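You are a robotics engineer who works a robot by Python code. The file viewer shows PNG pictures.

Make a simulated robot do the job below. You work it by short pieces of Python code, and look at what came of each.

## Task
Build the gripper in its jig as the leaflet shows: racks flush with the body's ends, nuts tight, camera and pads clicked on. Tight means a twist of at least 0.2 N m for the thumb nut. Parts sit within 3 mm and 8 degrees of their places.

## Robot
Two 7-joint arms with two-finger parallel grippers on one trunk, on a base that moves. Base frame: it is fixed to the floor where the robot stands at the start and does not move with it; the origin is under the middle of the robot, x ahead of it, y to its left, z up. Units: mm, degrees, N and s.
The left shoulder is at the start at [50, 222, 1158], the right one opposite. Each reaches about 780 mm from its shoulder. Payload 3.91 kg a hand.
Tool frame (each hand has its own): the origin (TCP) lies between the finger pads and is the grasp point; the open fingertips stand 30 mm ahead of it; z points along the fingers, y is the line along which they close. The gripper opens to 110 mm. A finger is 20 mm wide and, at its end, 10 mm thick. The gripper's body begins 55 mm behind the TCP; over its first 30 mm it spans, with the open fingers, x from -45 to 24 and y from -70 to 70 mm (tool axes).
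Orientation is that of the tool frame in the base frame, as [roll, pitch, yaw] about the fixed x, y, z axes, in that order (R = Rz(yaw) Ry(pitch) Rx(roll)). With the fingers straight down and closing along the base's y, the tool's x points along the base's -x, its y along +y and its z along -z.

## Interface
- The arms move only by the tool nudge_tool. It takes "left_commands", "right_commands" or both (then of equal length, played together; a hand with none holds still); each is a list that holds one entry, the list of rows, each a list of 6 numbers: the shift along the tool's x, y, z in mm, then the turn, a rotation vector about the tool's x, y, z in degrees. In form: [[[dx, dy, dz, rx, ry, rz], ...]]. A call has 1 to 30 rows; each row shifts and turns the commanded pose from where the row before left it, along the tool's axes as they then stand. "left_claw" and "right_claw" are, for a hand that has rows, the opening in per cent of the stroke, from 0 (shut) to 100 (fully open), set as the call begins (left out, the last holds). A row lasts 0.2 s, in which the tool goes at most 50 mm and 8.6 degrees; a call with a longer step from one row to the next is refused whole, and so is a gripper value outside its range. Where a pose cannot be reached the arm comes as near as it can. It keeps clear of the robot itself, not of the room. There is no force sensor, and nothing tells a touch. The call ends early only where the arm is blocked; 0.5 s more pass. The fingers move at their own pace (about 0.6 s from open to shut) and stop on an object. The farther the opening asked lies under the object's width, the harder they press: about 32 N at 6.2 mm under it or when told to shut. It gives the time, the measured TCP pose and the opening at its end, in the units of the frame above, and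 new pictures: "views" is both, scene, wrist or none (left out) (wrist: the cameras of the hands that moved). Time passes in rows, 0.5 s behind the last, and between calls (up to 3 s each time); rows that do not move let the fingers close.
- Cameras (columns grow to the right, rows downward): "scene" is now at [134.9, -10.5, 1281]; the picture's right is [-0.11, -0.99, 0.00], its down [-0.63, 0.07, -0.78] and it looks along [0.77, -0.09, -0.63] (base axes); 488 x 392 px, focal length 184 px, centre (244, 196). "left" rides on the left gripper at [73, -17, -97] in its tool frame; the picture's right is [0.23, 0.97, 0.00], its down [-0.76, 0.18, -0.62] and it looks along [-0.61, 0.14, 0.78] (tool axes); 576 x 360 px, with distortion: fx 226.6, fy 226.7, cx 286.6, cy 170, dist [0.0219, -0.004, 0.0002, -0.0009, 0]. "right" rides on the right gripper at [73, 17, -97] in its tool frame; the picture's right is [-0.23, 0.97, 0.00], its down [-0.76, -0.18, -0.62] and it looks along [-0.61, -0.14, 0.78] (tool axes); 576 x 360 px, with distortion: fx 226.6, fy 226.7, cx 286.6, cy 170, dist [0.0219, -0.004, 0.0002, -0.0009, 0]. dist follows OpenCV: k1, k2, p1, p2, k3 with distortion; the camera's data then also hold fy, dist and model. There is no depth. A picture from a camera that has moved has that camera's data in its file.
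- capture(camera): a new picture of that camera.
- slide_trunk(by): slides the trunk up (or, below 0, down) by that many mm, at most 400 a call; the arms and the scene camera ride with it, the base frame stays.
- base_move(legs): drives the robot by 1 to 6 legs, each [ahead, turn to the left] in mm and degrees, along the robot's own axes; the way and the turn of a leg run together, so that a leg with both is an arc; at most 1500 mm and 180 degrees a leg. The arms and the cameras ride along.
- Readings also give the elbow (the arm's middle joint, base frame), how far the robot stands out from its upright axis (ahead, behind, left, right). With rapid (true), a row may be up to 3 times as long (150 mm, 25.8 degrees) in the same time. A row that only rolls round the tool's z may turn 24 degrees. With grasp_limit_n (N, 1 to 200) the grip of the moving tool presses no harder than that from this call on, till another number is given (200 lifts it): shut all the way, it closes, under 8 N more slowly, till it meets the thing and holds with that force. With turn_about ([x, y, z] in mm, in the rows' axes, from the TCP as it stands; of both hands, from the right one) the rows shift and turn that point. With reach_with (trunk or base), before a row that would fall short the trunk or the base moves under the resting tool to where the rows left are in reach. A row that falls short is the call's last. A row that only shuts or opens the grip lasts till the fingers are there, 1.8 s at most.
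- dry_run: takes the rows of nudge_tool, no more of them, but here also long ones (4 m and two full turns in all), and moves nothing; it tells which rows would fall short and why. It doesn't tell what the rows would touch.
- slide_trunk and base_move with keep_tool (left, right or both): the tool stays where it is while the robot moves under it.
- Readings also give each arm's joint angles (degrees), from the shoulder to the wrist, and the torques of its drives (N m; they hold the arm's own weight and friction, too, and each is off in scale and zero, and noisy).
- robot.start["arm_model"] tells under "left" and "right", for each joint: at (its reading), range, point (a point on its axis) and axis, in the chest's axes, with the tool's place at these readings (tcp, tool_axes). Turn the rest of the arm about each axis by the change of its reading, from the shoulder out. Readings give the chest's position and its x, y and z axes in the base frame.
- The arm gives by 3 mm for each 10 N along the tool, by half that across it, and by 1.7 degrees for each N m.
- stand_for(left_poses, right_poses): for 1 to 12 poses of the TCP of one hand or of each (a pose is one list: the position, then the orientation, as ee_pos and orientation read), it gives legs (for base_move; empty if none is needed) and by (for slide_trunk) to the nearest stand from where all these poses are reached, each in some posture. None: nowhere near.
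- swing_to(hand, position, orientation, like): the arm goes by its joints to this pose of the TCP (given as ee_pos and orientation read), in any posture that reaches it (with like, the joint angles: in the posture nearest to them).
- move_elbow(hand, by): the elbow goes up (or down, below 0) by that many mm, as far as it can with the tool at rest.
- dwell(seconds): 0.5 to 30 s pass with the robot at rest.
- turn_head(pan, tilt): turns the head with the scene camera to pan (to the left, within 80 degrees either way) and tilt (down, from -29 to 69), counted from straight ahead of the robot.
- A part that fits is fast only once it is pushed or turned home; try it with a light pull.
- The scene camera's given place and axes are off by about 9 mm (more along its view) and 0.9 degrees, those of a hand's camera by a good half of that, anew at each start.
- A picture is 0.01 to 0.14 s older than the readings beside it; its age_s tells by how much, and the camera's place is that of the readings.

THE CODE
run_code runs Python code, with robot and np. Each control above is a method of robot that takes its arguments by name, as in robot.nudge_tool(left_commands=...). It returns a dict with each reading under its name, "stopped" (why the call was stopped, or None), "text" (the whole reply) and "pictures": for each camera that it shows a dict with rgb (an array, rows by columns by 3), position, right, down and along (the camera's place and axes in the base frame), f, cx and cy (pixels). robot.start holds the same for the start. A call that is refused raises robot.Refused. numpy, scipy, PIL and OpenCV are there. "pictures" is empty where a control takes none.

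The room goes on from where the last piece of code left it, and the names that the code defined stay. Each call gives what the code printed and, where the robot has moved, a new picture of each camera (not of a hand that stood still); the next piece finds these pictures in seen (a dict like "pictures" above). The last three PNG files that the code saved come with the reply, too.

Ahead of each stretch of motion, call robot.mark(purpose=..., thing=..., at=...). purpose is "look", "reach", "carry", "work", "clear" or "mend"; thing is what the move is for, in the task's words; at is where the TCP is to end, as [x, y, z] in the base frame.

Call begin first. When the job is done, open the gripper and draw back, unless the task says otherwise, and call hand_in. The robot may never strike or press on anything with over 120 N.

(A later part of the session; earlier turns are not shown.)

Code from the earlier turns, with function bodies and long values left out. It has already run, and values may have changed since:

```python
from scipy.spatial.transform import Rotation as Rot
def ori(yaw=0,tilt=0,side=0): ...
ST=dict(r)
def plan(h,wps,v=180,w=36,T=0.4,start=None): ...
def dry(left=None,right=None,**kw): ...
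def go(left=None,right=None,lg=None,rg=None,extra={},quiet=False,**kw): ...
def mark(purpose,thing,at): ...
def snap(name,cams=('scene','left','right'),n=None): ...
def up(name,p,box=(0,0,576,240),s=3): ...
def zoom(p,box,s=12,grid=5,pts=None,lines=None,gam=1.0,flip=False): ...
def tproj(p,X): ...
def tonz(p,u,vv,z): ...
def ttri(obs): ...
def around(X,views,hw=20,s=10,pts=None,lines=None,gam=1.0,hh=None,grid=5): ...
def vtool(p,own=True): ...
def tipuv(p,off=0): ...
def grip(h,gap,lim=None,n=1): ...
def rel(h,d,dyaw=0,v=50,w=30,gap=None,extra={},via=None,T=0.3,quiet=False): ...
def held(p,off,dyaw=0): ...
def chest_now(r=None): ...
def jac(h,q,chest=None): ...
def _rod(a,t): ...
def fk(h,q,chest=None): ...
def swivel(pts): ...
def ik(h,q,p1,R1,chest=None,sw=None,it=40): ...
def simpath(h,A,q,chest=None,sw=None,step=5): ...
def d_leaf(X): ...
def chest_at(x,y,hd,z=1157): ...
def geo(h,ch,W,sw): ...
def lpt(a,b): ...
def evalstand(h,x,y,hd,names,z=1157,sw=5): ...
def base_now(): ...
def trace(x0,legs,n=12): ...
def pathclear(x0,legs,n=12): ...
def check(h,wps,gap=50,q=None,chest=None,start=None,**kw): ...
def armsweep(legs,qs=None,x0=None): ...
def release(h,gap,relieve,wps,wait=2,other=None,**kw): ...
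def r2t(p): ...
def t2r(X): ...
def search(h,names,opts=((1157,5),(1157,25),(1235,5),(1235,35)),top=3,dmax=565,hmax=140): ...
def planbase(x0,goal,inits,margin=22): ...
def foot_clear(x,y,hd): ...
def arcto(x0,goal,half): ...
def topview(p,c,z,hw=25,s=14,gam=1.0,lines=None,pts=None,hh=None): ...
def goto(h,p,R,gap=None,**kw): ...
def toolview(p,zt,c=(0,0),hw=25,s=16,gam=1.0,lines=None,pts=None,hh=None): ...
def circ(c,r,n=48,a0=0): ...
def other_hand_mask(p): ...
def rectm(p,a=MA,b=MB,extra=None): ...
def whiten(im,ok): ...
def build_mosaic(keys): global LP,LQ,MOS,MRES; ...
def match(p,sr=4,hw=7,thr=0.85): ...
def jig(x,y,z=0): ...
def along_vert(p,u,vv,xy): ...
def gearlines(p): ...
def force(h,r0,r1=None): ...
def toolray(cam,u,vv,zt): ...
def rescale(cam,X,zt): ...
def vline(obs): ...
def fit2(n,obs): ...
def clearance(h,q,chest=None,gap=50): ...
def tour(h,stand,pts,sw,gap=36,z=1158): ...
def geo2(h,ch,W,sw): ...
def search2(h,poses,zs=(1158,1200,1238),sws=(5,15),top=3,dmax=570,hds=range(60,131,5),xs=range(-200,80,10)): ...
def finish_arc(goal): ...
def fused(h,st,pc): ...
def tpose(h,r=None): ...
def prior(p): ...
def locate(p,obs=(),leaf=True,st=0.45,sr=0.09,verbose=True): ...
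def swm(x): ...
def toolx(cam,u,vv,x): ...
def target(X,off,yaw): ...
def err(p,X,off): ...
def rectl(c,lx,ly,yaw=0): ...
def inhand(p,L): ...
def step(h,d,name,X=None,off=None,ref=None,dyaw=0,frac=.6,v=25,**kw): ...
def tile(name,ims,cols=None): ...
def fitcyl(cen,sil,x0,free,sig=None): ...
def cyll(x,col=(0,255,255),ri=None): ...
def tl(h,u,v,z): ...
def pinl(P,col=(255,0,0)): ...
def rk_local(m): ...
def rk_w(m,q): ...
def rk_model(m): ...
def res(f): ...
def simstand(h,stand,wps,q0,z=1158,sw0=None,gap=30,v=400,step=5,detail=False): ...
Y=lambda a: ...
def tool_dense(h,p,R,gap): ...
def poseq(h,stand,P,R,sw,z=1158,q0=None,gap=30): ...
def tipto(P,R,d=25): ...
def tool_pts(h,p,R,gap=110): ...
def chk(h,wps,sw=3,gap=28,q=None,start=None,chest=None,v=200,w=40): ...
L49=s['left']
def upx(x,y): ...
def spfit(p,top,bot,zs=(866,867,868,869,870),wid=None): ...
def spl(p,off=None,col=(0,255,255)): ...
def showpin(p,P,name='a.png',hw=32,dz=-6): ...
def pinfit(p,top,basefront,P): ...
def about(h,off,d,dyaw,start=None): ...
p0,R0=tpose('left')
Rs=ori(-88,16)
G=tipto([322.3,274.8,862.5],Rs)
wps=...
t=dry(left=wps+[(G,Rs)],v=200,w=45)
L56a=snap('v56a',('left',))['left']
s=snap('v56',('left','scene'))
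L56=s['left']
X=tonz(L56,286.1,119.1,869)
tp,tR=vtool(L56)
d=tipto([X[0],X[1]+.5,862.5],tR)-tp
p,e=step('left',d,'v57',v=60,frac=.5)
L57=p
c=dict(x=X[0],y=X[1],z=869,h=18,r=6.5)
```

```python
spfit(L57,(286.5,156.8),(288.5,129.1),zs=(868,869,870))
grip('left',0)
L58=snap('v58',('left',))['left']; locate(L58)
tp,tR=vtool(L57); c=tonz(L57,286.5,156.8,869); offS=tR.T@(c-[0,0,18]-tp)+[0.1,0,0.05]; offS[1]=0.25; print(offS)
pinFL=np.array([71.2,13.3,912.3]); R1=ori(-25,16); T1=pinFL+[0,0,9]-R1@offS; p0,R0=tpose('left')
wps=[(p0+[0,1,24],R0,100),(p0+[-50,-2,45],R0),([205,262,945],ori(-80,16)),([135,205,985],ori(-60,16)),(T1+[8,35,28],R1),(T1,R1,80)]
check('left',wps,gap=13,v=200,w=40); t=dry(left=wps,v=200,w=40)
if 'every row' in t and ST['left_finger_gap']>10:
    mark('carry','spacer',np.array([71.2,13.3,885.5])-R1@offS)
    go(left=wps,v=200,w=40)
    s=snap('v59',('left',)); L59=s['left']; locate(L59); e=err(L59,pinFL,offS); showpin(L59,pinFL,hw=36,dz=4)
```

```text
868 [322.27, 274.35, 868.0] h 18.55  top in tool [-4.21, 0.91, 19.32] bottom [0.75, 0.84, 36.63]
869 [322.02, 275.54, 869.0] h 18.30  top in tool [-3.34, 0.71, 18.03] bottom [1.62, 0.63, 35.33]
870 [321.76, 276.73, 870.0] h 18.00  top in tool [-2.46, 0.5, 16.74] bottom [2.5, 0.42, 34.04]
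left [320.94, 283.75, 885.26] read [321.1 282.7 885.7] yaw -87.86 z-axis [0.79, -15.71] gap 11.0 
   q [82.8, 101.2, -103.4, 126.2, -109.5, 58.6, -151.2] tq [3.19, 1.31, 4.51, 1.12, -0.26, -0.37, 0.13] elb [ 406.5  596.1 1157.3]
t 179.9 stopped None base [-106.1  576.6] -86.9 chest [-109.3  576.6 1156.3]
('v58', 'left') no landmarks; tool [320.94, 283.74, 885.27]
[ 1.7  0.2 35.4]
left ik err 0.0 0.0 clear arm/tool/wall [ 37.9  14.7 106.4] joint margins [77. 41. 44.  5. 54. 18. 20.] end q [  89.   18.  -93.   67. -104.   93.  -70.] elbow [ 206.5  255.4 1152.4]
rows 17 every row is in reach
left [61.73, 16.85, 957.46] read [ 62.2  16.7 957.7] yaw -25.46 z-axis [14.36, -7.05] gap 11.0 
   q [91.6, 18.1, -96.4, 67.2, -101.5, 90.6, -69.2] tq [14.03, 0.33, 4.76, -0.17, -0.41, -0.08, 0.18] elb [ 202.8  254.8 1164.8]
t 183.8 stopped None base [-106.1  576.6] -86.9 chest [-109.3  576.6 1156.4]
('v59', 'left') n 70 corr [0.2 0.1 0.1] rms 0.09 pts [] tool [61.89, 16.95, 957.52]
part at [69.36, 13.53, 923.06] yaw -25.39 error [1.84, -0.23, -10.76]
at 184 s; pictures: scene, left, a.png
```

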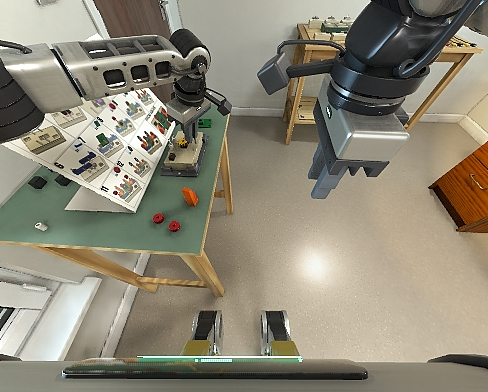

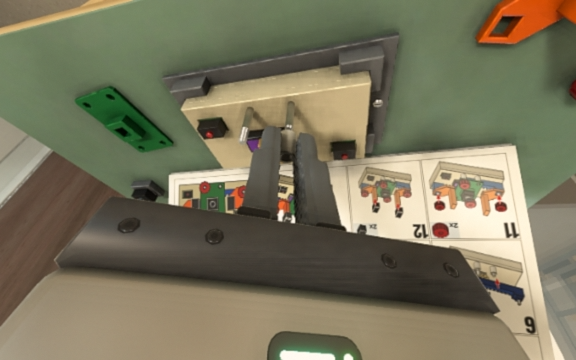

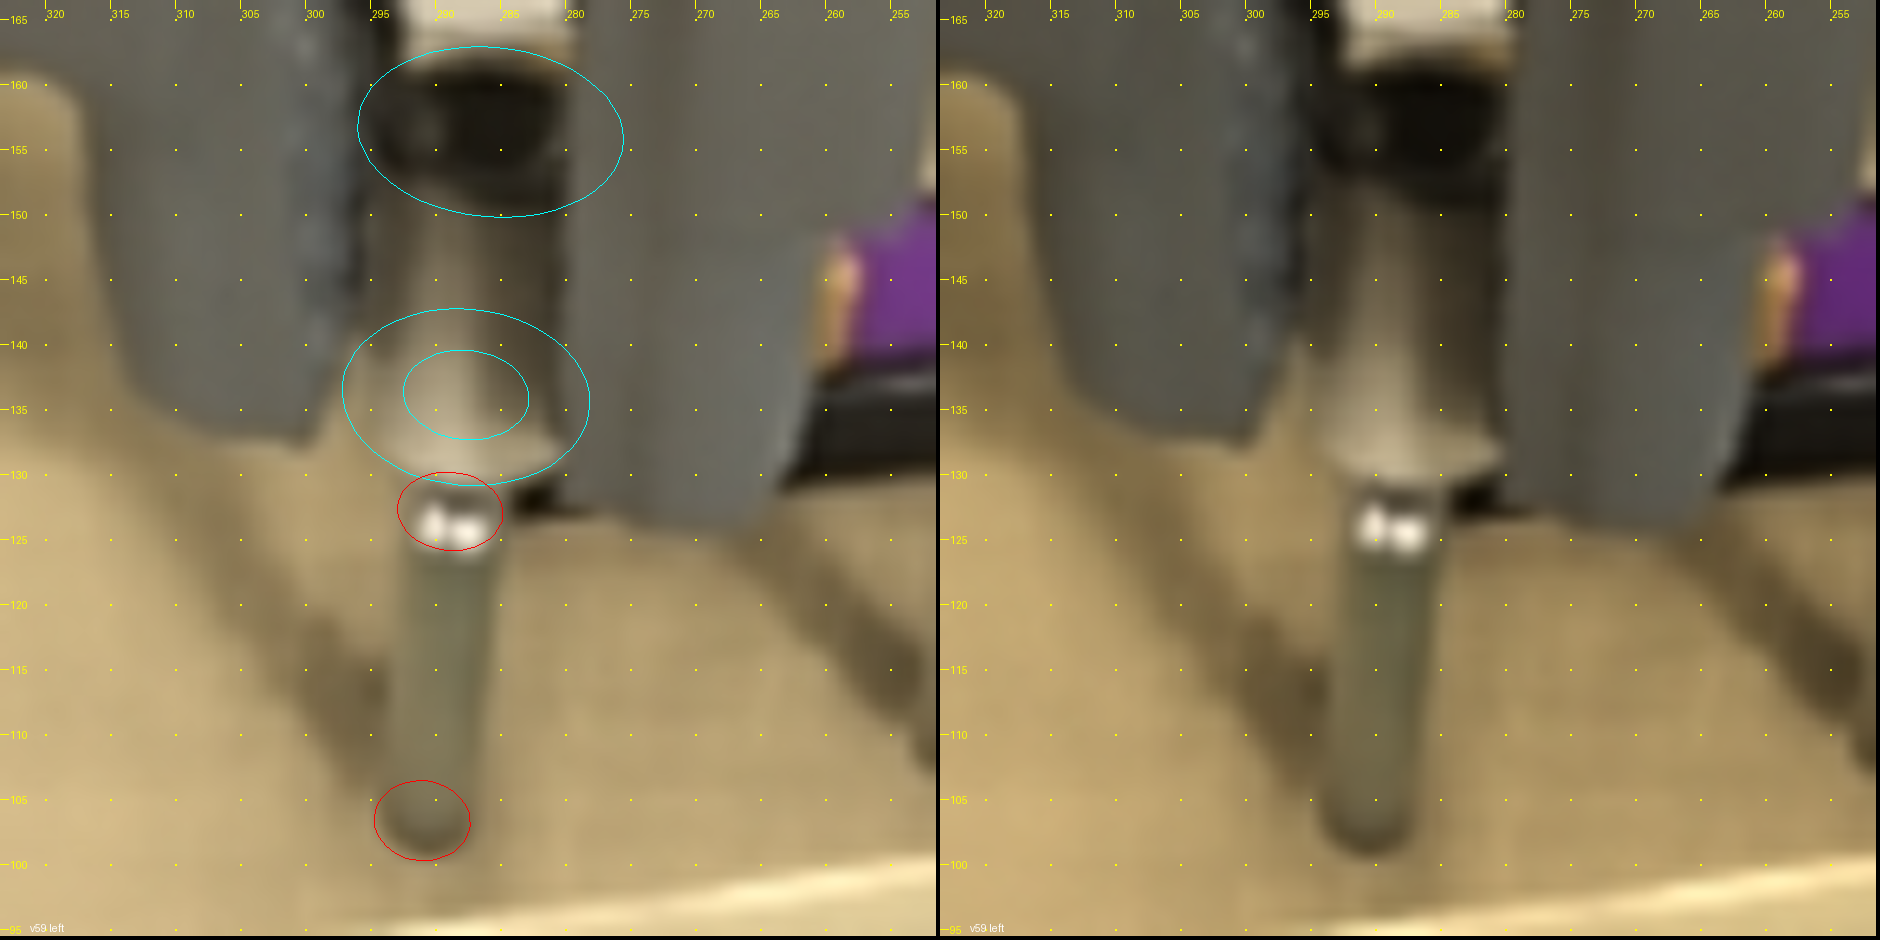

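```python
def onpin(h,P,off,p0,n,seat=885.5,first=True):
    e=err(p0,P,off)
    if first: p1,e=step(h,e+[0,0,1.3],'v%d'%n,P,off,ref=p0,v=30)
    else: p1=p0
    p2,e=step(h,e+[0,0,-5],'v%d'%(n+1),P,off,ref=p1,v=20,frac=.15); f=force(h,p1['st'])
    if f[0][2]>4 or e[2]<3: print('not in'); return p2,False
    tp,tR=vtool(p2); z=(tp+tR@off)[2]
    p3,e=step(h,[e[0]*.7,e[1]*.7,seat-z],'v%d'%(n+2),[P[0],P[1],seat],off,ref=p1,v=45,frac=.2); return p3,True
pinFL=np.array([71.2,13.15,912.3])
p,ok=onpin('left',pinFL,offS,L59,60); showpin(p,pinFL,dz=-14,hw=36)
```

```text
part at [69.36, 13.53, 923.06] yaw -25.39 error [1.84, -0.38, -10.76]
left [62.52, 16.21, 947.78] read [ 62.7  15.6 947.2] yaw -25.35 z-axis [14.31, -7.08] gap 11.0 
   q [90.8, 18.2, -96.8, 67.1, -102.1, 89.7, -69.1] tq [14.06, 0.09, 4.78, 0.09, -0.36, -0.02, 0.11] elb [ 206.6  253.4 1153.6]
t 184.8 stopped None base [-106.1  576.6] -86.9 chest [-109.3  576.6 1156.4]
('v60', 'left') n 69 corr [0.7 0.5 0.4] rms 0.10 pts [] tool [63.2, 16.56, 948.27]
part at [70.69, 13.1, 913.81] yaw -25.40 error [0.51, 0.05, -1.51]
force ([0.1, -0.6, -0.3], 0.07)
left [64.5, 16.51, 940.92] read [ 64.6  16.1 940.3] yaw -25.28 z-axis [14.31, -7.04] gap 11.0 
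   q [90.1, 18.3, -97.1, 67.1, -102.5, 89.0, -69.0] tq [13.89, -0.46, 4.78, -0.87, -0.41, 0.13, 0.16] elb [ 205.1  258.  1155.9]
t 185.9 stopped None base [-106.1  576.6] -86.9 chest [-109.3  576.6 1156.4]
('v61', 'left') n 63 corr [0.1 0.4 0.2] rms 0.09 pts [] tool [64.52, 16.81, 941.1]
part at [71.97, 13.37, 906.64] yaw -25.37 error [-0.77, -0.22, 5.66]
force ([-0.7, -0.1, -0.1], -0.06)
left [62.77, 17.47, 921.17] read [ 63.   16.8 920.5] yaw -25.38 z-axis [14.41, -7.17] gap 11.0 
   q [88.2, 17.7, -97.9, 66.2, -103.5, 87.1, -68.7] tq [12.51, -0.1, 3.83, -0.13, -0.28, -0.26, 0.24] elb [ 203.2  254.4 1145.1]
t 186.9 stopped None base [-106.1  576.6] -86.9 chest [-109.4  576.8 1156.5]
('v62', 'left') n 45 corr [ 0.2 -0.4  0.3] rms 0.11 pts [] tool [62.94, 16.93, 921.48]
part at [70.45, 13.45, 887.04] yaw -25.51 error [0.75, -0.3, -1.54]
force ([0.2, 1.3, 4.0], -0.13)
at 187 s; pictures: scene, left, a.png
```

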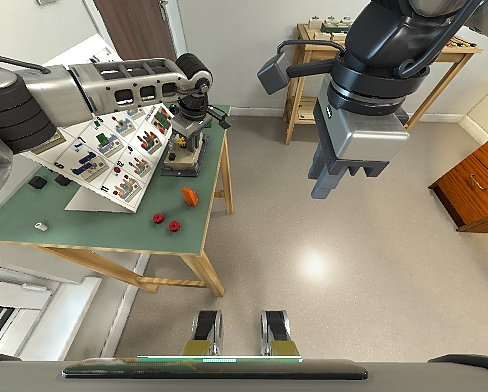

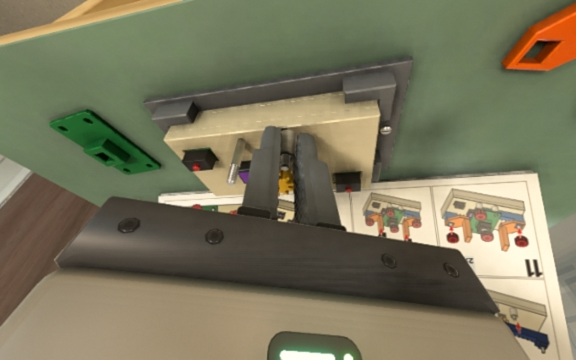

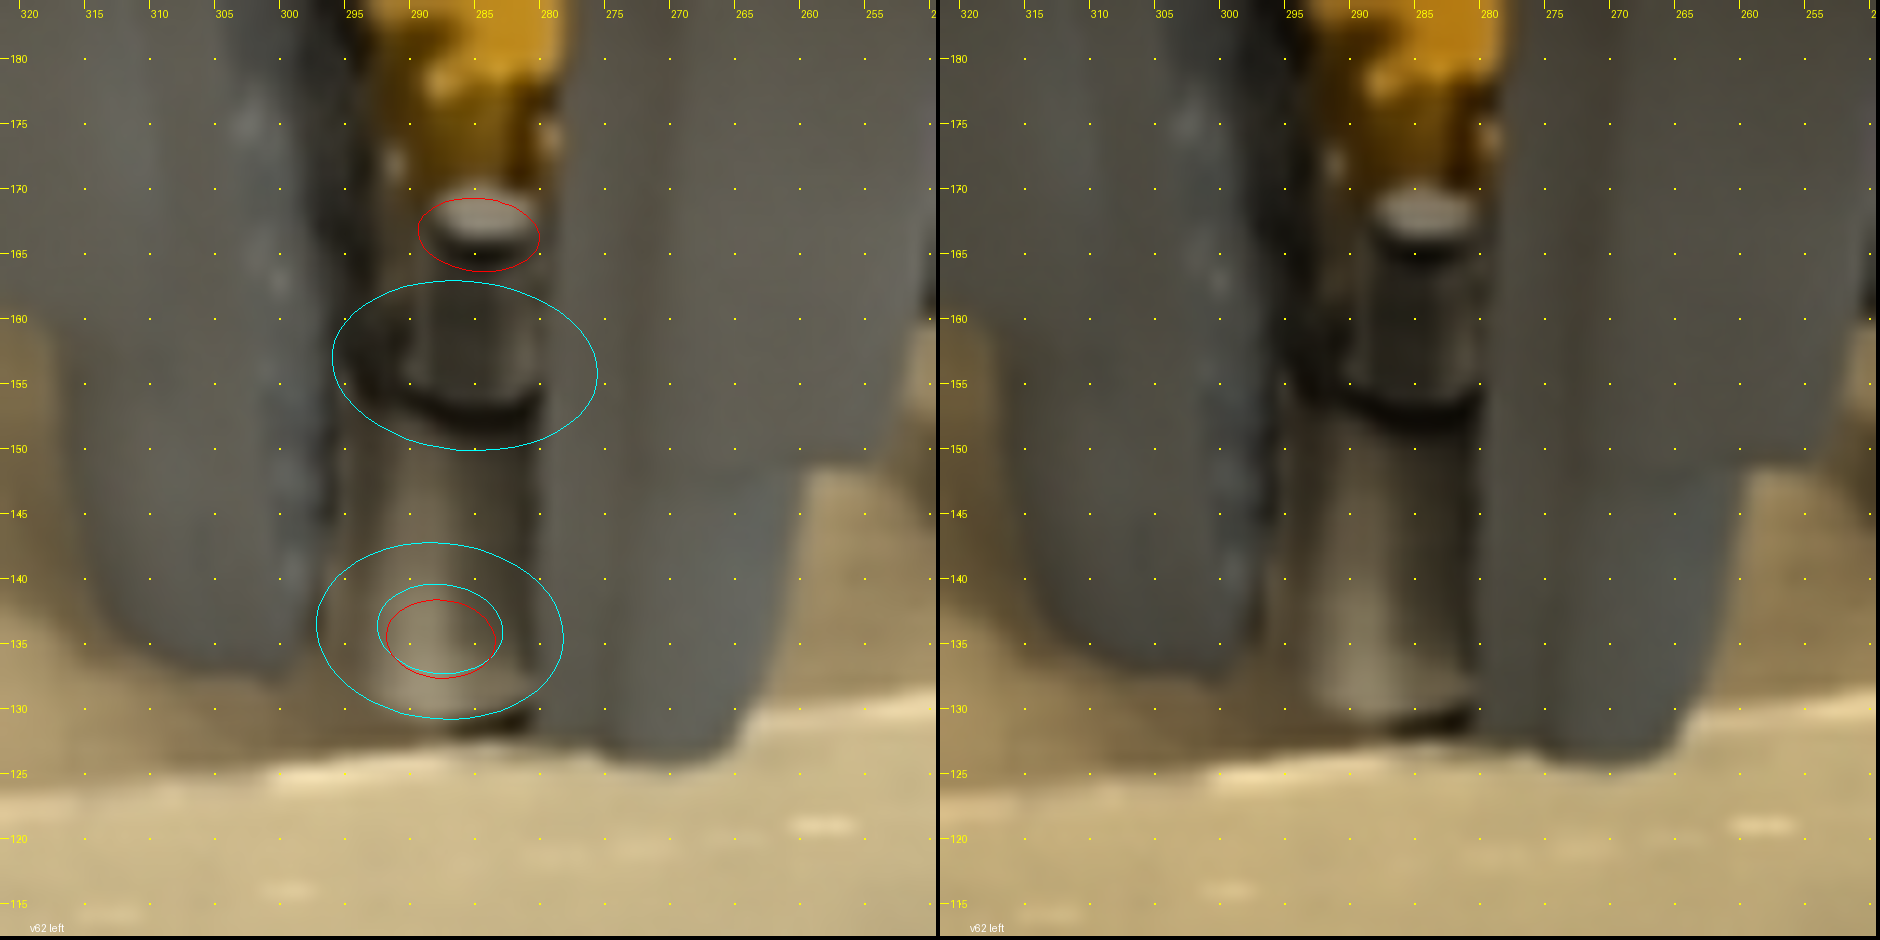

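```python
p0,R0=tpose('left'); X3=ttri([(L49,466,160.7),(L57,*tproj(L57,[393,281,869])[0])])[0]
Rs=ori(-45,0); G=tipto([392.7,281.5,863],Rs)
wps=[(p0+[0,0,42],R0,100),([100,130,990],ori(-35,12)),([160,235,985],ori(-45,6)),([270,315,960],Rs),(G+[-30,15,42],Rs),(G+[0,0,29],Rs,100)]
check('left',wps+[(G,Rs)],gap=27,v=200,w=40); t=dry(left=wps+[(G,Rs)],v=200,w=40)
if 'every row' in t:
    mark('clear','spacer',wps[0][0])
    release('left',27,[0,0,.8],[wps[0]],v=120)
    L63=snap('v63',('left',))['left']; locate(L63); up('b.png',L63)
```

```text
left ik err 0.1 0.0 clear arm/tool/wall [ 24.5   0.9 106.4] joint margins [74. 41. 45. 11. 60. 21. 45.] end q [  87.   94. -102.  105.  -94.   75. -127.] elbow [ 412.9  559.6 1152.5]
rows 19 every row is in reach
left [63.28, 16.91, 963.76] read [ 64.6  16.6 963.8] yaw -25.60 z-axis [14.28, -6.72] gap 27.0 
   q [92.2, 18.2, -96.1, 67.0, -101.0, 91.4, -69.9] tq [14.18, -0.25, 5.02, -0.58, -0.29, 0.05, 0.1] elb [ 206.5  253.5 1165.5]
t 188.7 stopped None base [-106.1  576.6] -86.9 chest [-109.3  576.6 1156.4]
('v63', 'left') n 75 corr [0.5 0.1 0.1] rms 0.08 pts [] tool [63.8, 17.07, 963.91]
at 189 s; pictures: scene, left, b.png
```

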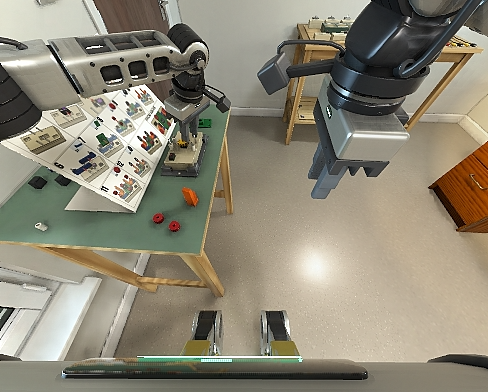

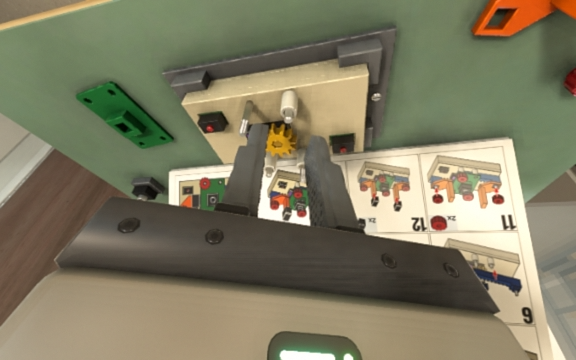

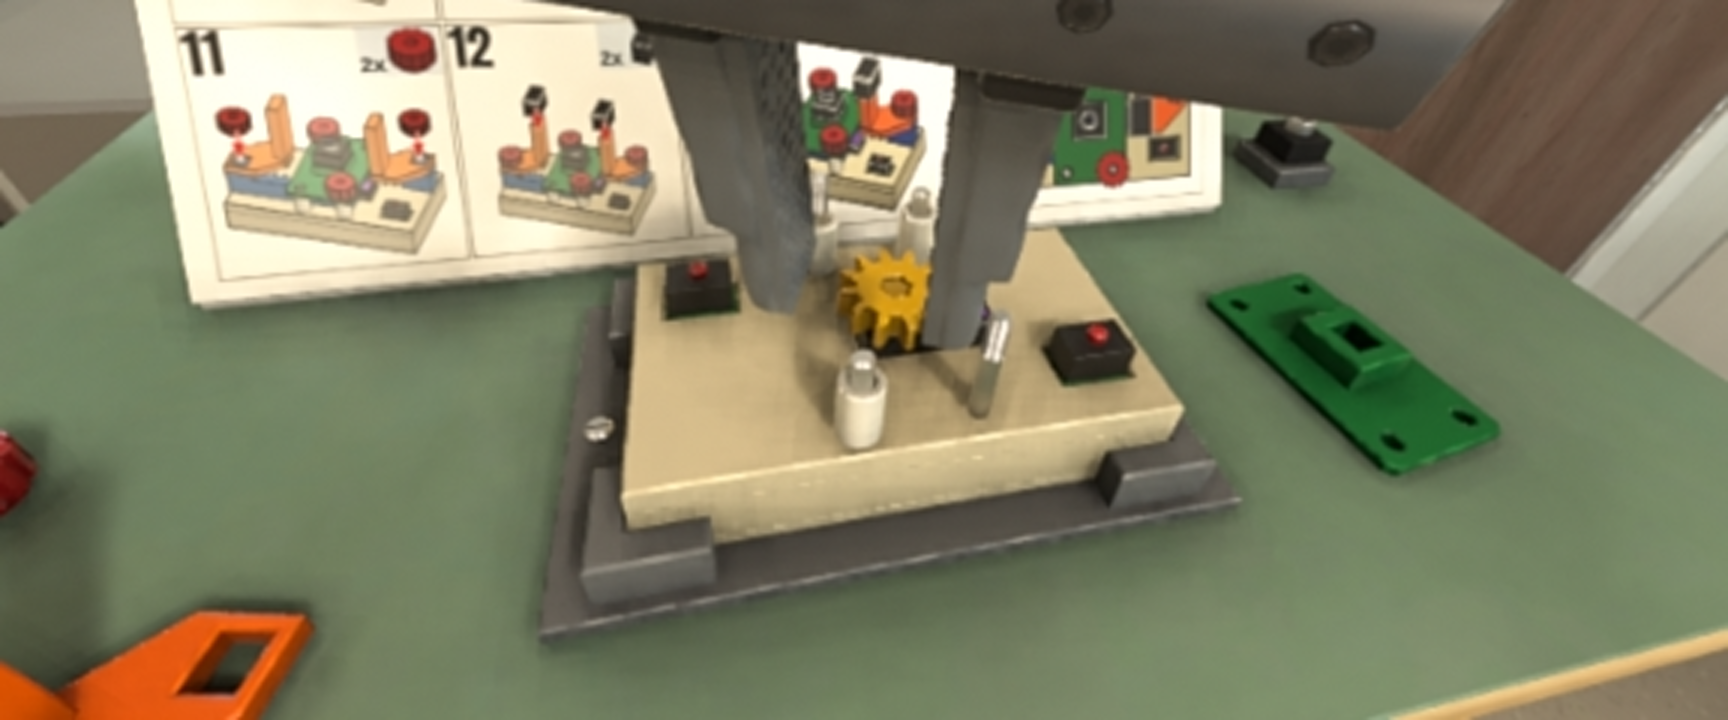

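```python
wps=[([95,130,990],ori(-35,12)),([140,250,980],ori(-50,8)),([235,318,965],ori(-55,4)),([325,318,945],ori(-50,0)),(G+[-15,8,36],Rs),(G+[0,0,29],Rs,100)]
q=check('left',wps+[(G,Rs)],gap=27,v=200,w=40); t=dry(left=wps+[(G,Rs)],v=200,w=40)
def minclear(h,wps,gap=27,**kw):
    A=plan(h,wps,**kw); c=[]
    for b in A[::3]:
        X,r=tool_dense(h,b[:3],Rot.from_quat(b[3:]).as_matrix(),gap); c.append(((d_leaf(X)-r).min(),*b[:3]))
    return np.round(min(c),1)
mc=minclear('left',wps,v=200,w=40); print(mc)
if 'every row' in t and mc[0]>12:
    mark('reach','spacer',G)
    go(left=wps,v=200,w=40)
    s=snap('v64',('left','scene')); L64=s['left']; locate(L64)
    c=dict(x=392.7,y=281.5,z=869,h=18,r=6.5)
    tile('a.png',around(np.array([392.7,281.5,860]),[L64],hw=26,s=16,lines=cyll(c))+around(np.array([392.7,281.5,860]),[L64],hw=26,s=16),2); up('b.png',L64)
```

```text
left ik err 0.0 0.0 clear arm/tool/wall [ 26.3   9.9 106.5] joint margins [75. 41. 44.  5. 63. 21. 45.] end q [  88.   94. -103.  105.  -94.   75. -127.] elbow [ 413.   559.7 1152.1]
rows 18 every row is in reach
[  8.7 329.1 312.1 942.2]
at 189 s; pictures: scene
```

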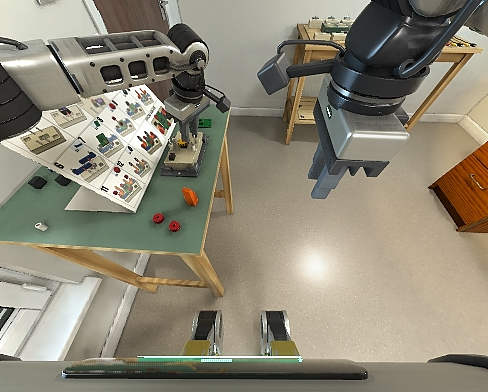

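```python
Rs=ori(-55,0); G=tipto([392.7,281.5,863],Rs)
wps=[([95,130,990],ori(-35,12)),([140,250,980],ori(-55,8)),([235,315,960],ori(-68,4)),([335,318,938],ori(-65,0)),(G+[-8,10,34],Rs),(G+[0,0,29],Rs,100)]
q=check('left',wps+[(G,Rs)],gap=27,v=200,w=40); t=dry(left=wps+[(G,Rs)],v=200,w=40)
mc=minclear('left',wps,v=200,w=40); print(mc)
if 'every row' in t and mc[0]>12:
    mark('reach','spacer',G)
    go(left=wps,v=200,w=40)
    s=snap('v64',('left','scene')); L64=s['left']; locate(L64)
    c=dict(x=392.7,y=281.5,z=869,h=18,r=6.5)
    tile('a.png',around(np.array([392.7,281.5,860]),[L64],hw=26,s=16,lines=cyll(c))+around(np.array([392.7,281.5,860]),[L64],hw=26,s=16),2); up('b.png',L64)
```

```text
left ik err 0.1 0.0 clear arm/tool/wall [ 29.8  15.7 106.4] joint margins [74. 41. 44.  5. 63. 21. 35.] end q [  88.   94. -103.  105.  -94.   75. -137.] elbow [ 413.   559.7 1152.1]
rows 17 every row is in reach
[ 13.8 342.5 310.9 935. ]
left [390.66, 283.88, 914.61] read [391.3 283.1 914.9] yaw -54.95 z-axis [-0.17, 0.05] gap 27.0 
   q [85.0, 95.7, -95.3, 107.1, -92.5, 80.0, -136.6] tq [4.53, 1.41, 5.5, 0.25, -0.15, -0.08, 0.15] elb [ 412.3  567.  1151. ]
t 192.6 stopped None base [-106.1  576.6] -86.9 chest [-109.3  576.6 1155.8]
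('v64', 'left') no landmarks; tool [390.67, 283.88, 914.61]
at 193 s; pictures: scene, left, a.png, b.png
```

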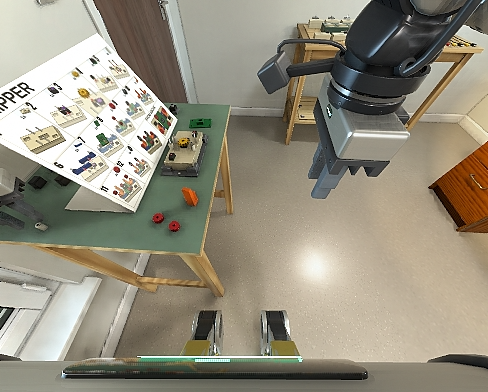

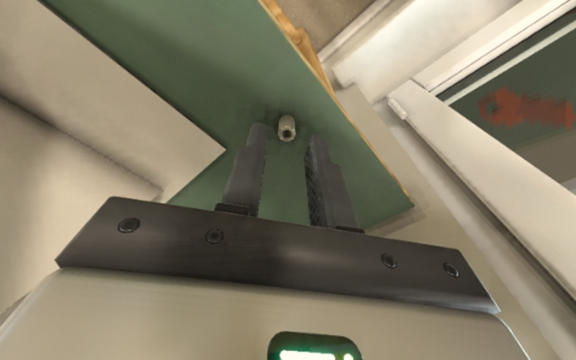

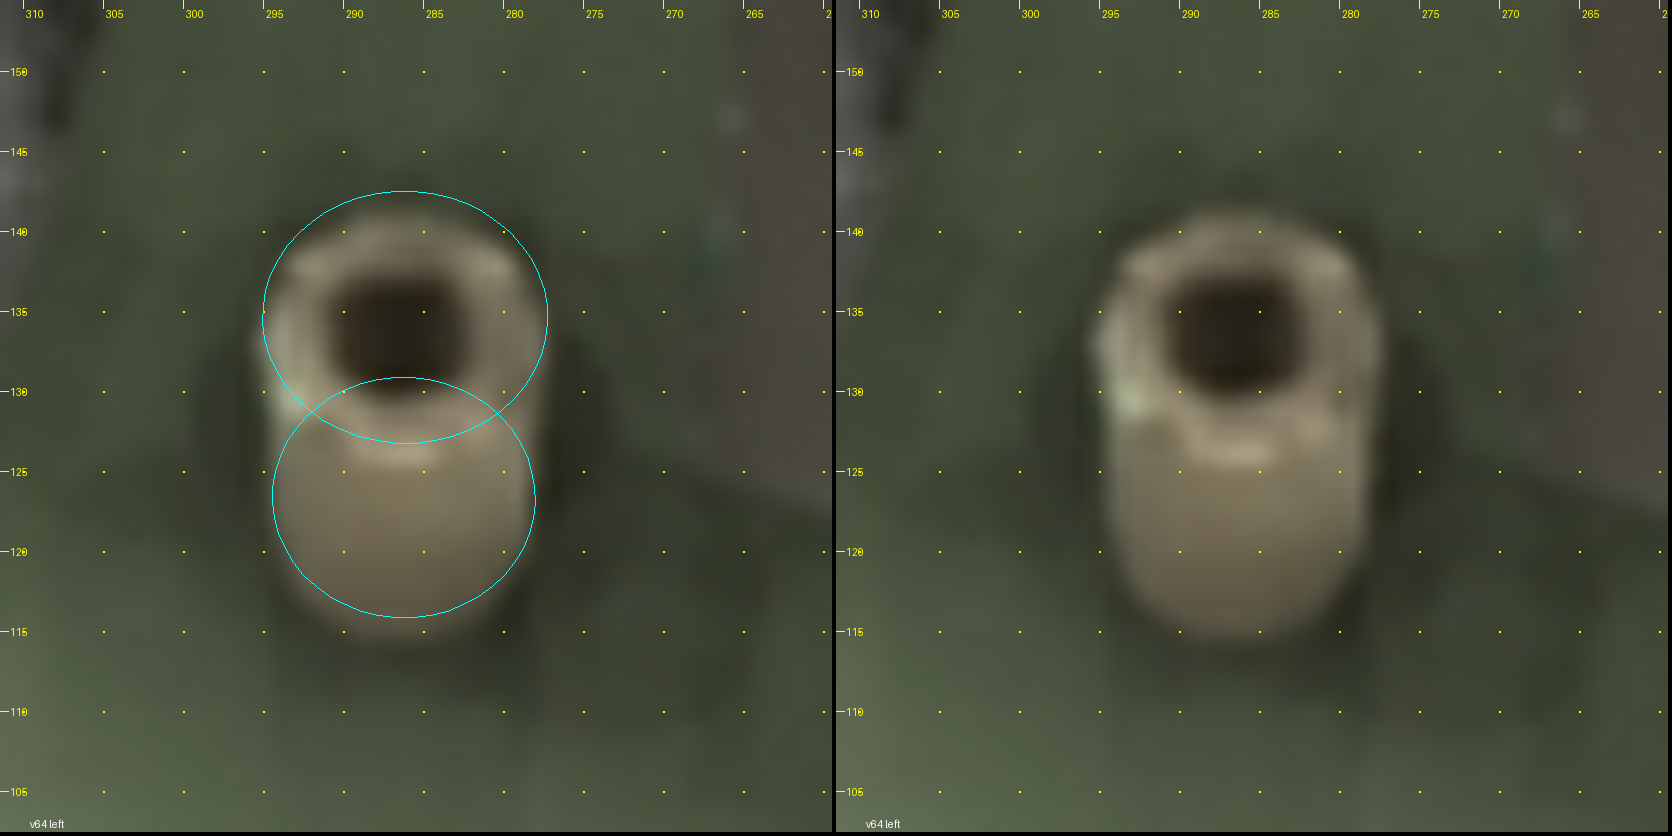

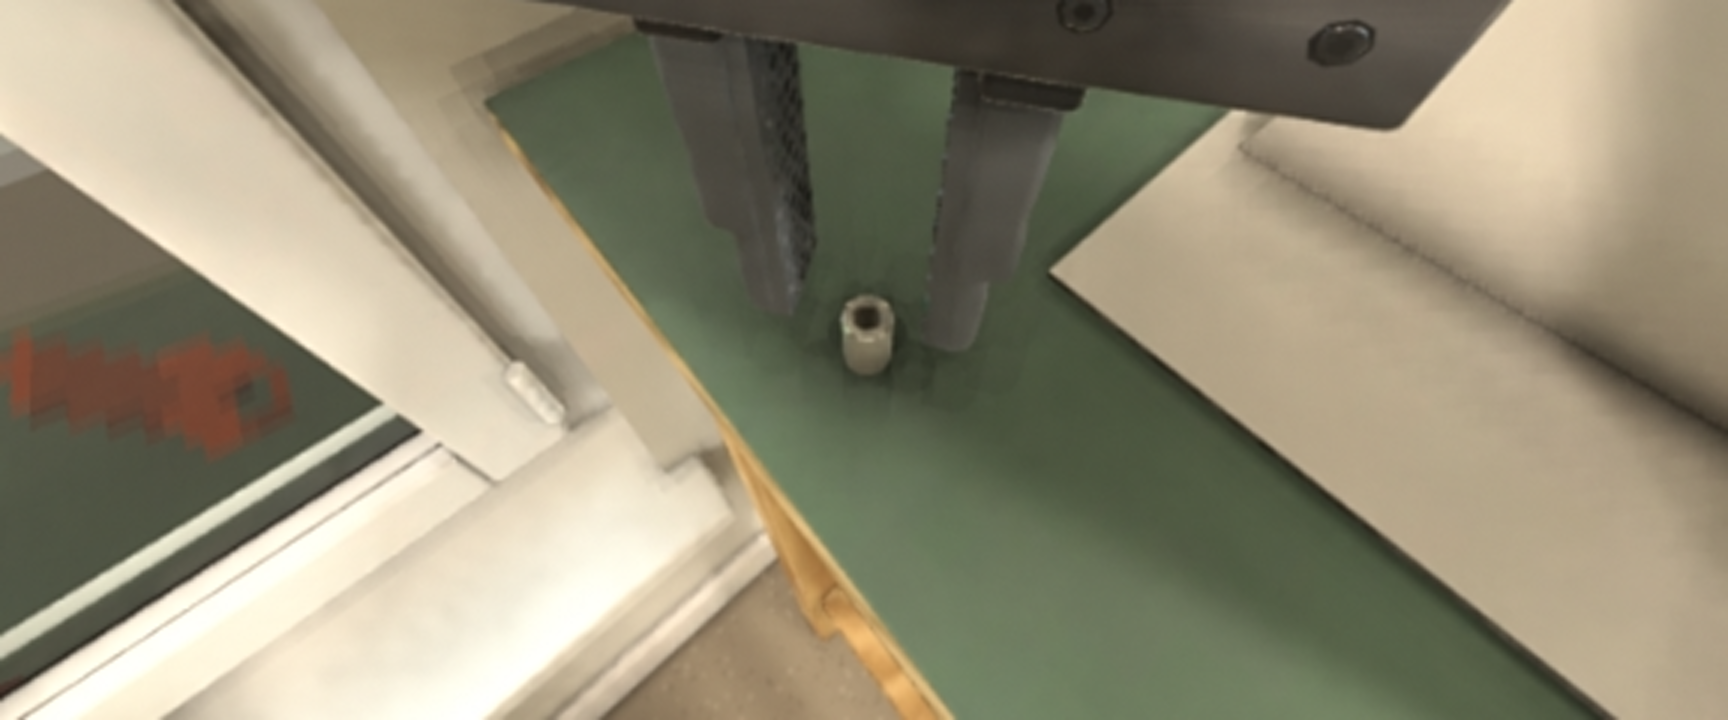

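```python
X=tonz(L64,286.4,133.4,869); print(X)
tp,tR=vtool(L64); d=tipto([X[0],X[1],862.5],tR)-tp; print(d)
p,e=step('left',d,'v65',v=60,frac=.5); L65=p
c=dict(x=X[0],y=X[1],z=869,h=18,r=6.5)
tile('a.png',around(X-[0,0,8],[p],hw=26,s=16,lines=cyll(c))+around(X-[0,0,8],[p],hw=26,s=16,gam=.8),2)
```

```text
[391.9 282.4 869. ]
[  1.3  -1.4 -27.1]
left [393.98, 281.38, 889.43] read [394.1 280.1 889.3] yaw -54.88 z-axis [-0.06, 0.01] gap 27.0 
   q [82.2, 94.3, -97.5, 105.3, -93.6, 75.1, -136.8] tq [5.12, 0.9, 4.97, 0.29, -0.11, -0.1, 0.21] elb [ 413.8  556.7 1153.2]
t 193.7 stopped None base [-106.1  576.6] -86.9 chest [-109.3  576.6 1155.8]
('v65', 'left') no landmarks; tool [393.98, 281.38, 889.44]
at 194 s; pictures: scene, left, a.png
```

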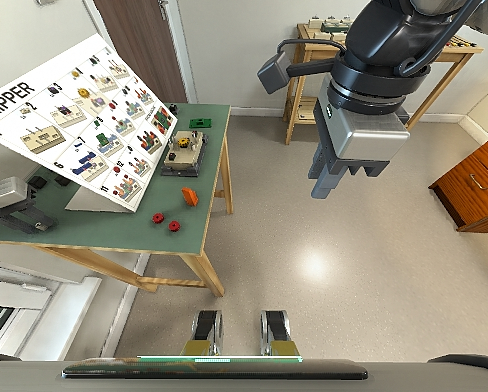

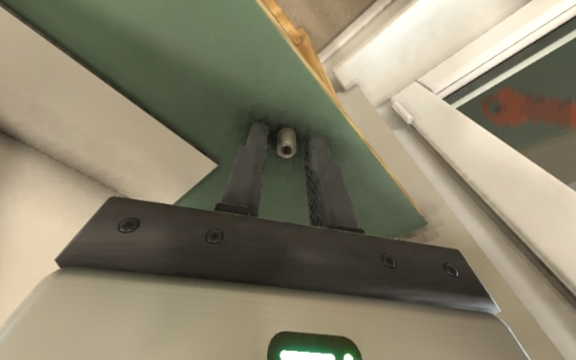

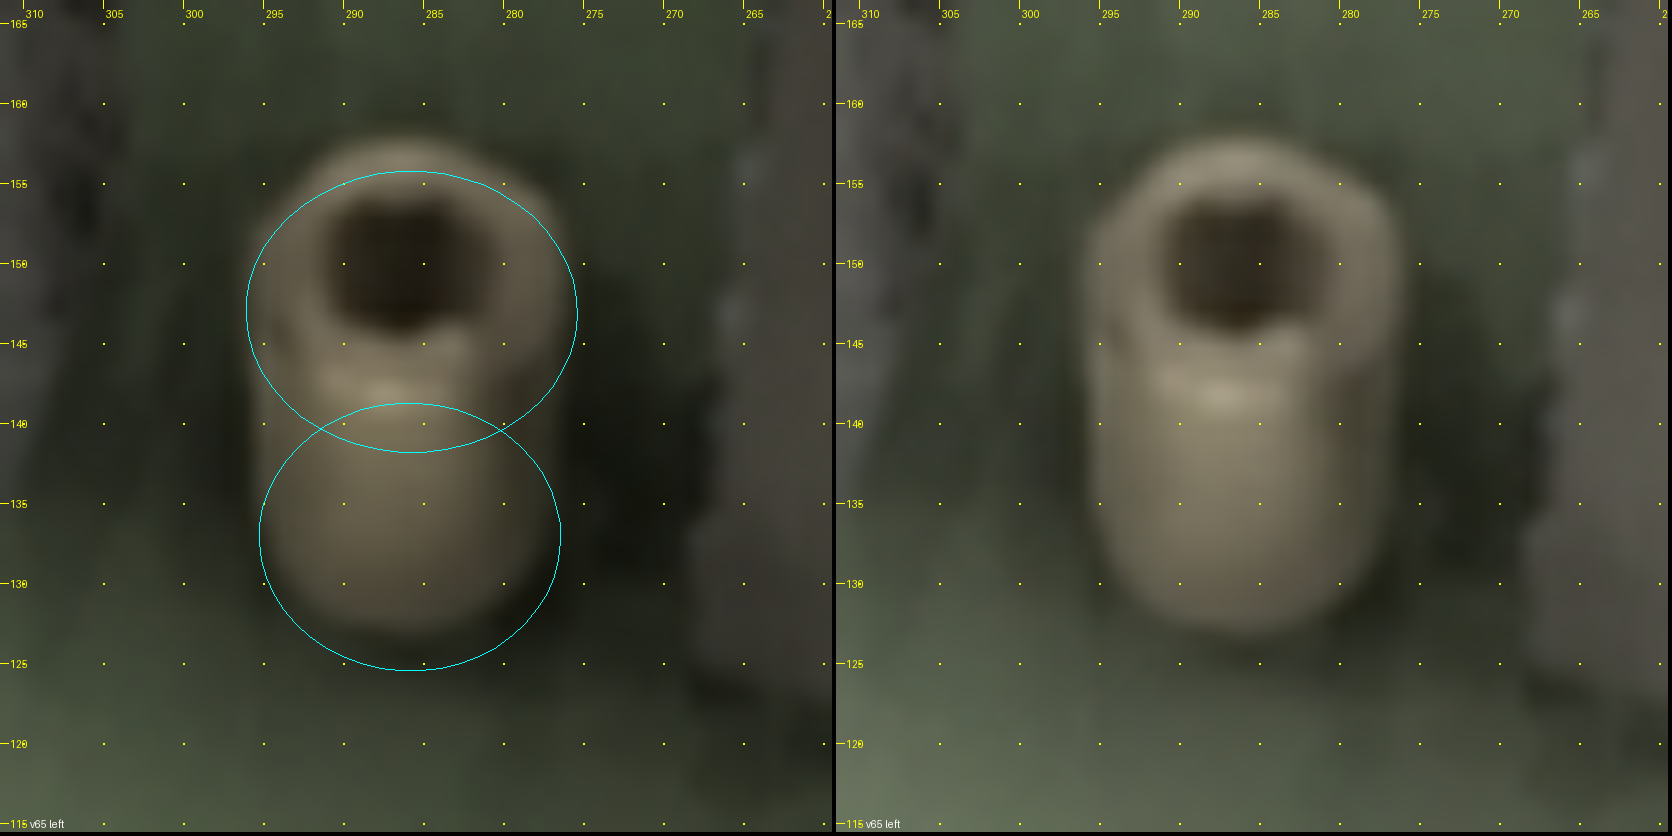

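```python
spfit(L65,(286.1,149.8),(285.8,126.7),zs=(869,870,871,872),wid=((296.1,149.8),(276.1,149.8)))
grip('left',0)
L66=snap('v66',('left',))['left']; locate(L66)
tp,tR=vtool(L65); c=tonz(L65,286.1,149.8,870.3); offS=tR.T@(c-[0,0,18]-tp); offS[1]=0.25; print(offS)
pinFR=np.array([71.0,-20.8,922.5]); R1=ori(5,0); T1=pinFR+[0,0,9]-R1@offS; p0,R0=tpose('left')
wps=[(p0+[0,2,26],R0,100),([378,296,926],R0),([335,320,940],ori(-65,0)),([235,317,960],ori(-68,0)),([135,252,980],ori(-55,0)),([85,130,1000],ori(-25,0)),(T1+[2,35,24],R1),(T1,R1,80)]
check('left',wps,gap=13,v=200,w=40); t=dry(left=wps,v=200,w=40); mc=minclear('left',wps,v=200,w=40); print(mc)
if 'every row' in t and ST['left_finger_gap']>10 and mc[0]>10:
    mark('carry','spacer',np.array([71,-20.8,886.8])-R1@offS)
    go(left=wps,v=200,w=40)
    s=snap('v67',('left',)); L67=s['left']; locate(L67); e=err(L67,pinFR,offS); showpin(L67,pinFR,hw=36,dz=2)
```

```text
869 [393.54, 281.31, 869.0] h 18.65 dia 12.66 top in tool [0.21, -0.4, 20.44] bottom [0.22, -0.4, 38.44]
870 [393.05, 281.74, 870.0] h 18.35 dia 12.56 top in tool [0.85, -0.55, 19.44] bottom [0.86, -0.55, 37.44]
871 [392.56, 282.18, 871.0] h 18.10 dia 12.45 top in tool [1.48, -0.7, 18.44] bottom [1.49, -0.7, 36.44]
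872 [392.08, 282.61, 872.0] h 17.85 dia 12.35 top in tool [2.12, -0.85, 17.44] bottom [2.13, -0.85, 35.44]
left [393.32, 281.39, 889.14] read [394.1 280.  889.3] yaw -54.45 z-axis [0.05, -0.01] gap 11.4 
   q [82.2, 94.3, -97.5, 105.3, -93.6, 75.1, -136.3] tq [4.29, 0.91, 5.11, 0.82, -0.13, -0.06, 0.16] elb [ 413.8  556.7 1153.2]
t 194.3 stopped None base [-106.1  576.6] -86.9 chest [-109.3  576.6 1155.8]
('v66', 'left') no landmarks; tool [393.32, 281.4, 889.13]
[ 1.   0.2 37.1]
left ik err 0.1 0.0 clear arm/tool/wall [ 30.8  15.  106.3] joint margins [77. 36. 50.  8. 70. 21. 36.] end q [ 90.  13. -90.  41. -90.  90. -60.] elbow [ 177.9  247.7 1156.7]
rows 22 every row is in reach
[ 15.8 338.2 314.1 938.1]
left [70.68, -18.98, 967.72] read [ 71.4 -19.7 967.7] yaw 4.83 z-axis [-0.14, -0.1] gap 11.4 
   q [91.5, 13.2, -93.8, 42.8, -86.4, 88.6, -58.9] tq [15.29, 0.46, 3.38, 0.32, -0.19, -0.18, 0.21] elb [ 182.7  248.7 1163.1]
t 199.0 stopped None base [-106.1  576.6] -86.9 chest [-109.3  576.6 1156.6]
('v67', 'left') n 25 corr [-0.1  0.1  0.5] rms 0.08 pts [] tool [70.75, -18.9, 968.34]
part at [69.65, -18.79, 931.2] yaw 4.83 error [1.35, -2.01, -8.7]
at 199 s; pictures: scene, left, a.png
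```

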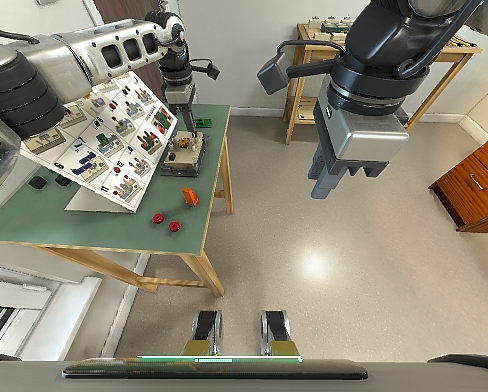

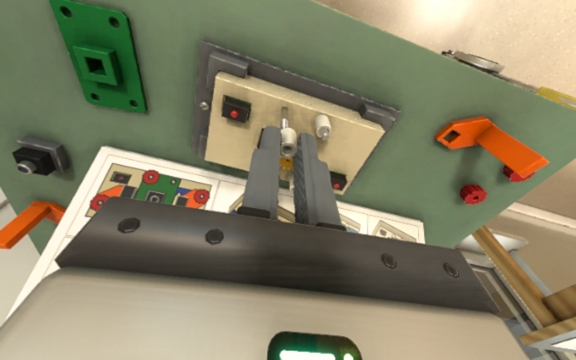

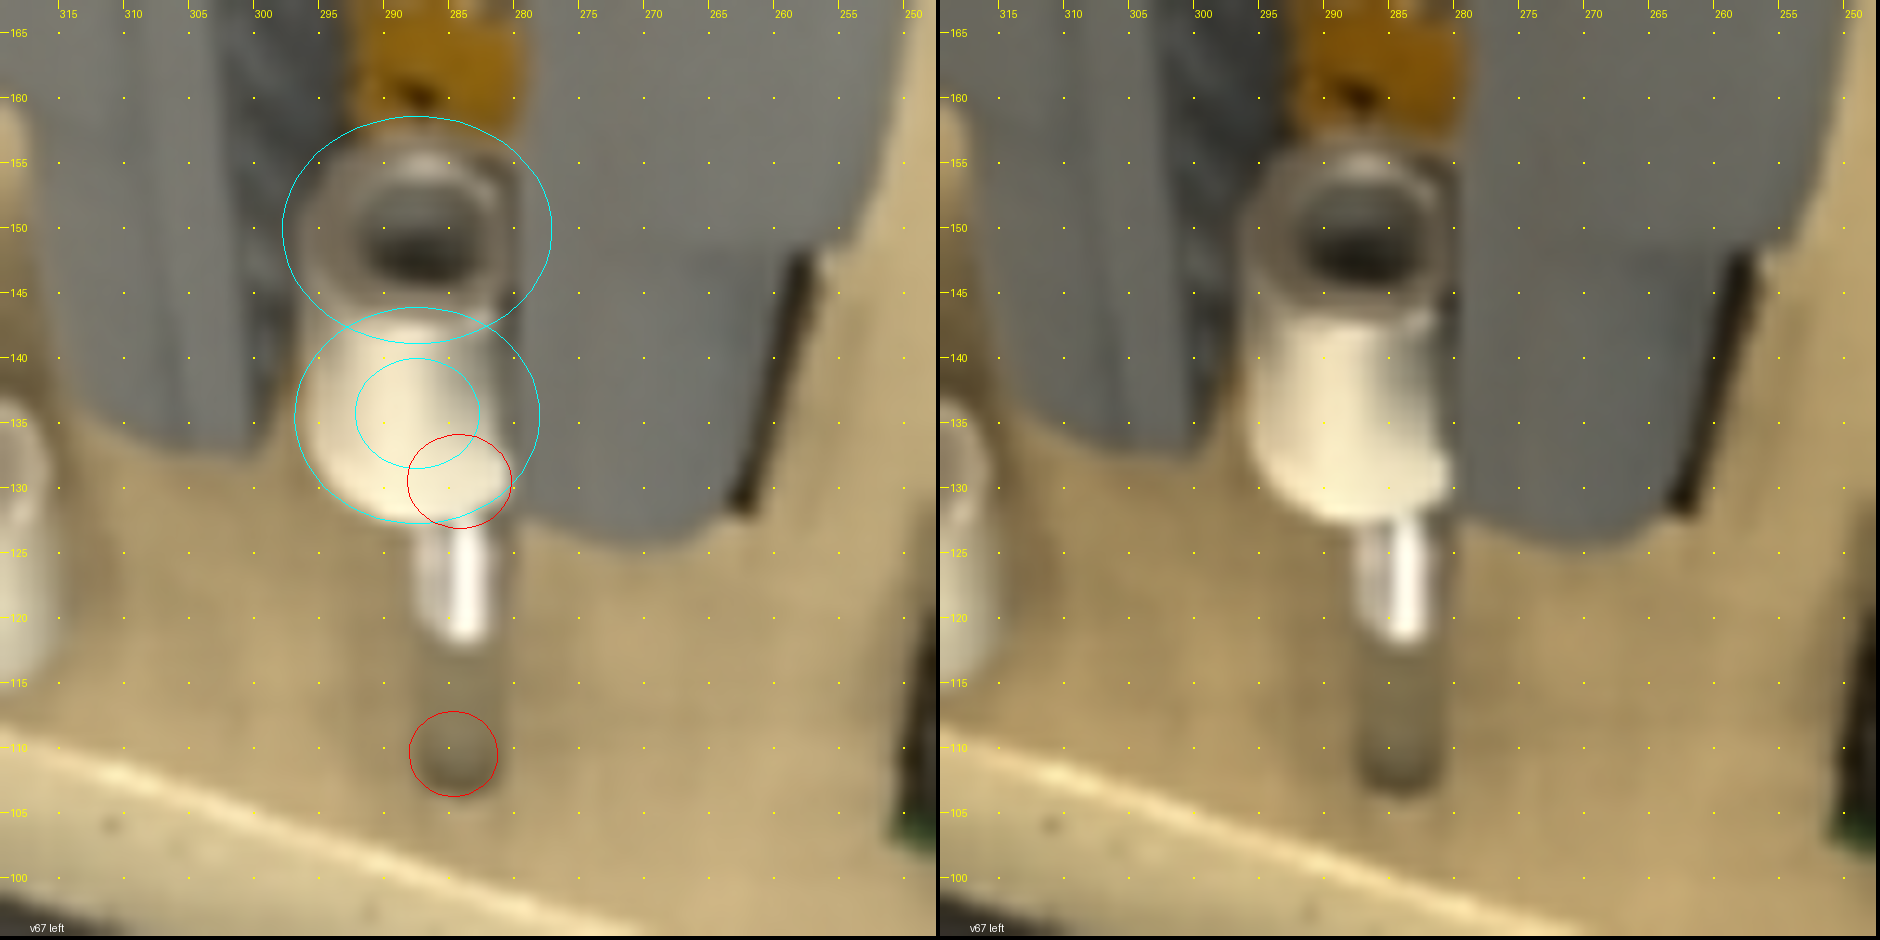

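```python
pinFR=np.array([70.3,-21.15,922.8]); ZB=886.8
p,ok=onpin('left',pinFR,offS,L67,68,seat=886.3); showpin(p,pinFR,dz=-18,hw=36)
```

```text
part at [69.65, -18.79, 931.2] yaw 4.83 error [0.65, -2.36, -8.4]
left [70.14, -22.85, 961.69] read [ 70.1 -23.9 960.8] yaw 4.79 z-axis [-0.2, -0.21] gap 11.4 
   q [90.9, 12.2, -93.9, 40.7, -86.6, 88.0, -60.1] tq [15.13, 0.49, 3.2, 0.14, -0.19, -0.2, 0.14] elb [ 177.2  245.9 1159.3]
t 199.9 stopped None base [-106.1  576.6] -86.9 chest [-109.3  576.5 1156.6]
('v68', 'left') n 17 corr [0.4 0.3 0.3] rms 0.08 pts [] tool [70.71, -22.36, 962.17]
part at [69.62, -22.29, 925.03] yaw 4.82 error [0.68, 1.14, -2.23]
force ([-0.1, 0.2, 0.5], 0.07)
left [71.8, -21.66, 954.43] read [ 72.  -23.  953.7] yaw 4.86 z-axis [-0.18, -0.26] gap 11.4 
   q [90.2, 12.6, -94.1, 41.3, -86.8, 87.2, -59.8] tq [15.18, 0.16, 3.28, -0.41, -0.21, -0.04, 0.16] elb [ 179.4  248.1 1157.5]
t 200.9 stopped None base [-106.1  576.6] -86.9 chest [-109.3  576.6 1156.6]
('v69', 'left') n 14 corr [0.2 0.3 0.2] rms 0.09 pts [] tool [72.11, -21.21, 954.78]
part at [70.98, -21.15, 917.65] yaw 4.85 error [-0.68, 0.0, 5.15]
force ([-0.4, -0.6, -0.5], -0.02)
left [70.94, -21.06, 924.16] read [ 71.8 -22.1 923.7] yaw 4.78 z-axis [-0.07, -0.17] gap 11.4 
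   q [87.2, 11.8, -94.8, 40.0, -87.7, 84.3, -60.2] tq [14.68, -0.45, 3.32, 0.45, 0.06, -0.26, 0.19] elb [ 175.7  250.6 1138.4]
t 202.3 stopped None base [-106.1  576.6] -86.9 chest [-109.3  576.9 1156.7]
('v70', 'left') no landmarks; tool [70.94, -21.06, 924.17]
part at [69.86, -21.02, 887.03] yaw 4.82 error [0.44, -0.13, -0.73]
force ([1.4, -0.3, 0.7], -0.05)
at 202 s; pictures: scene, left, a.png
```

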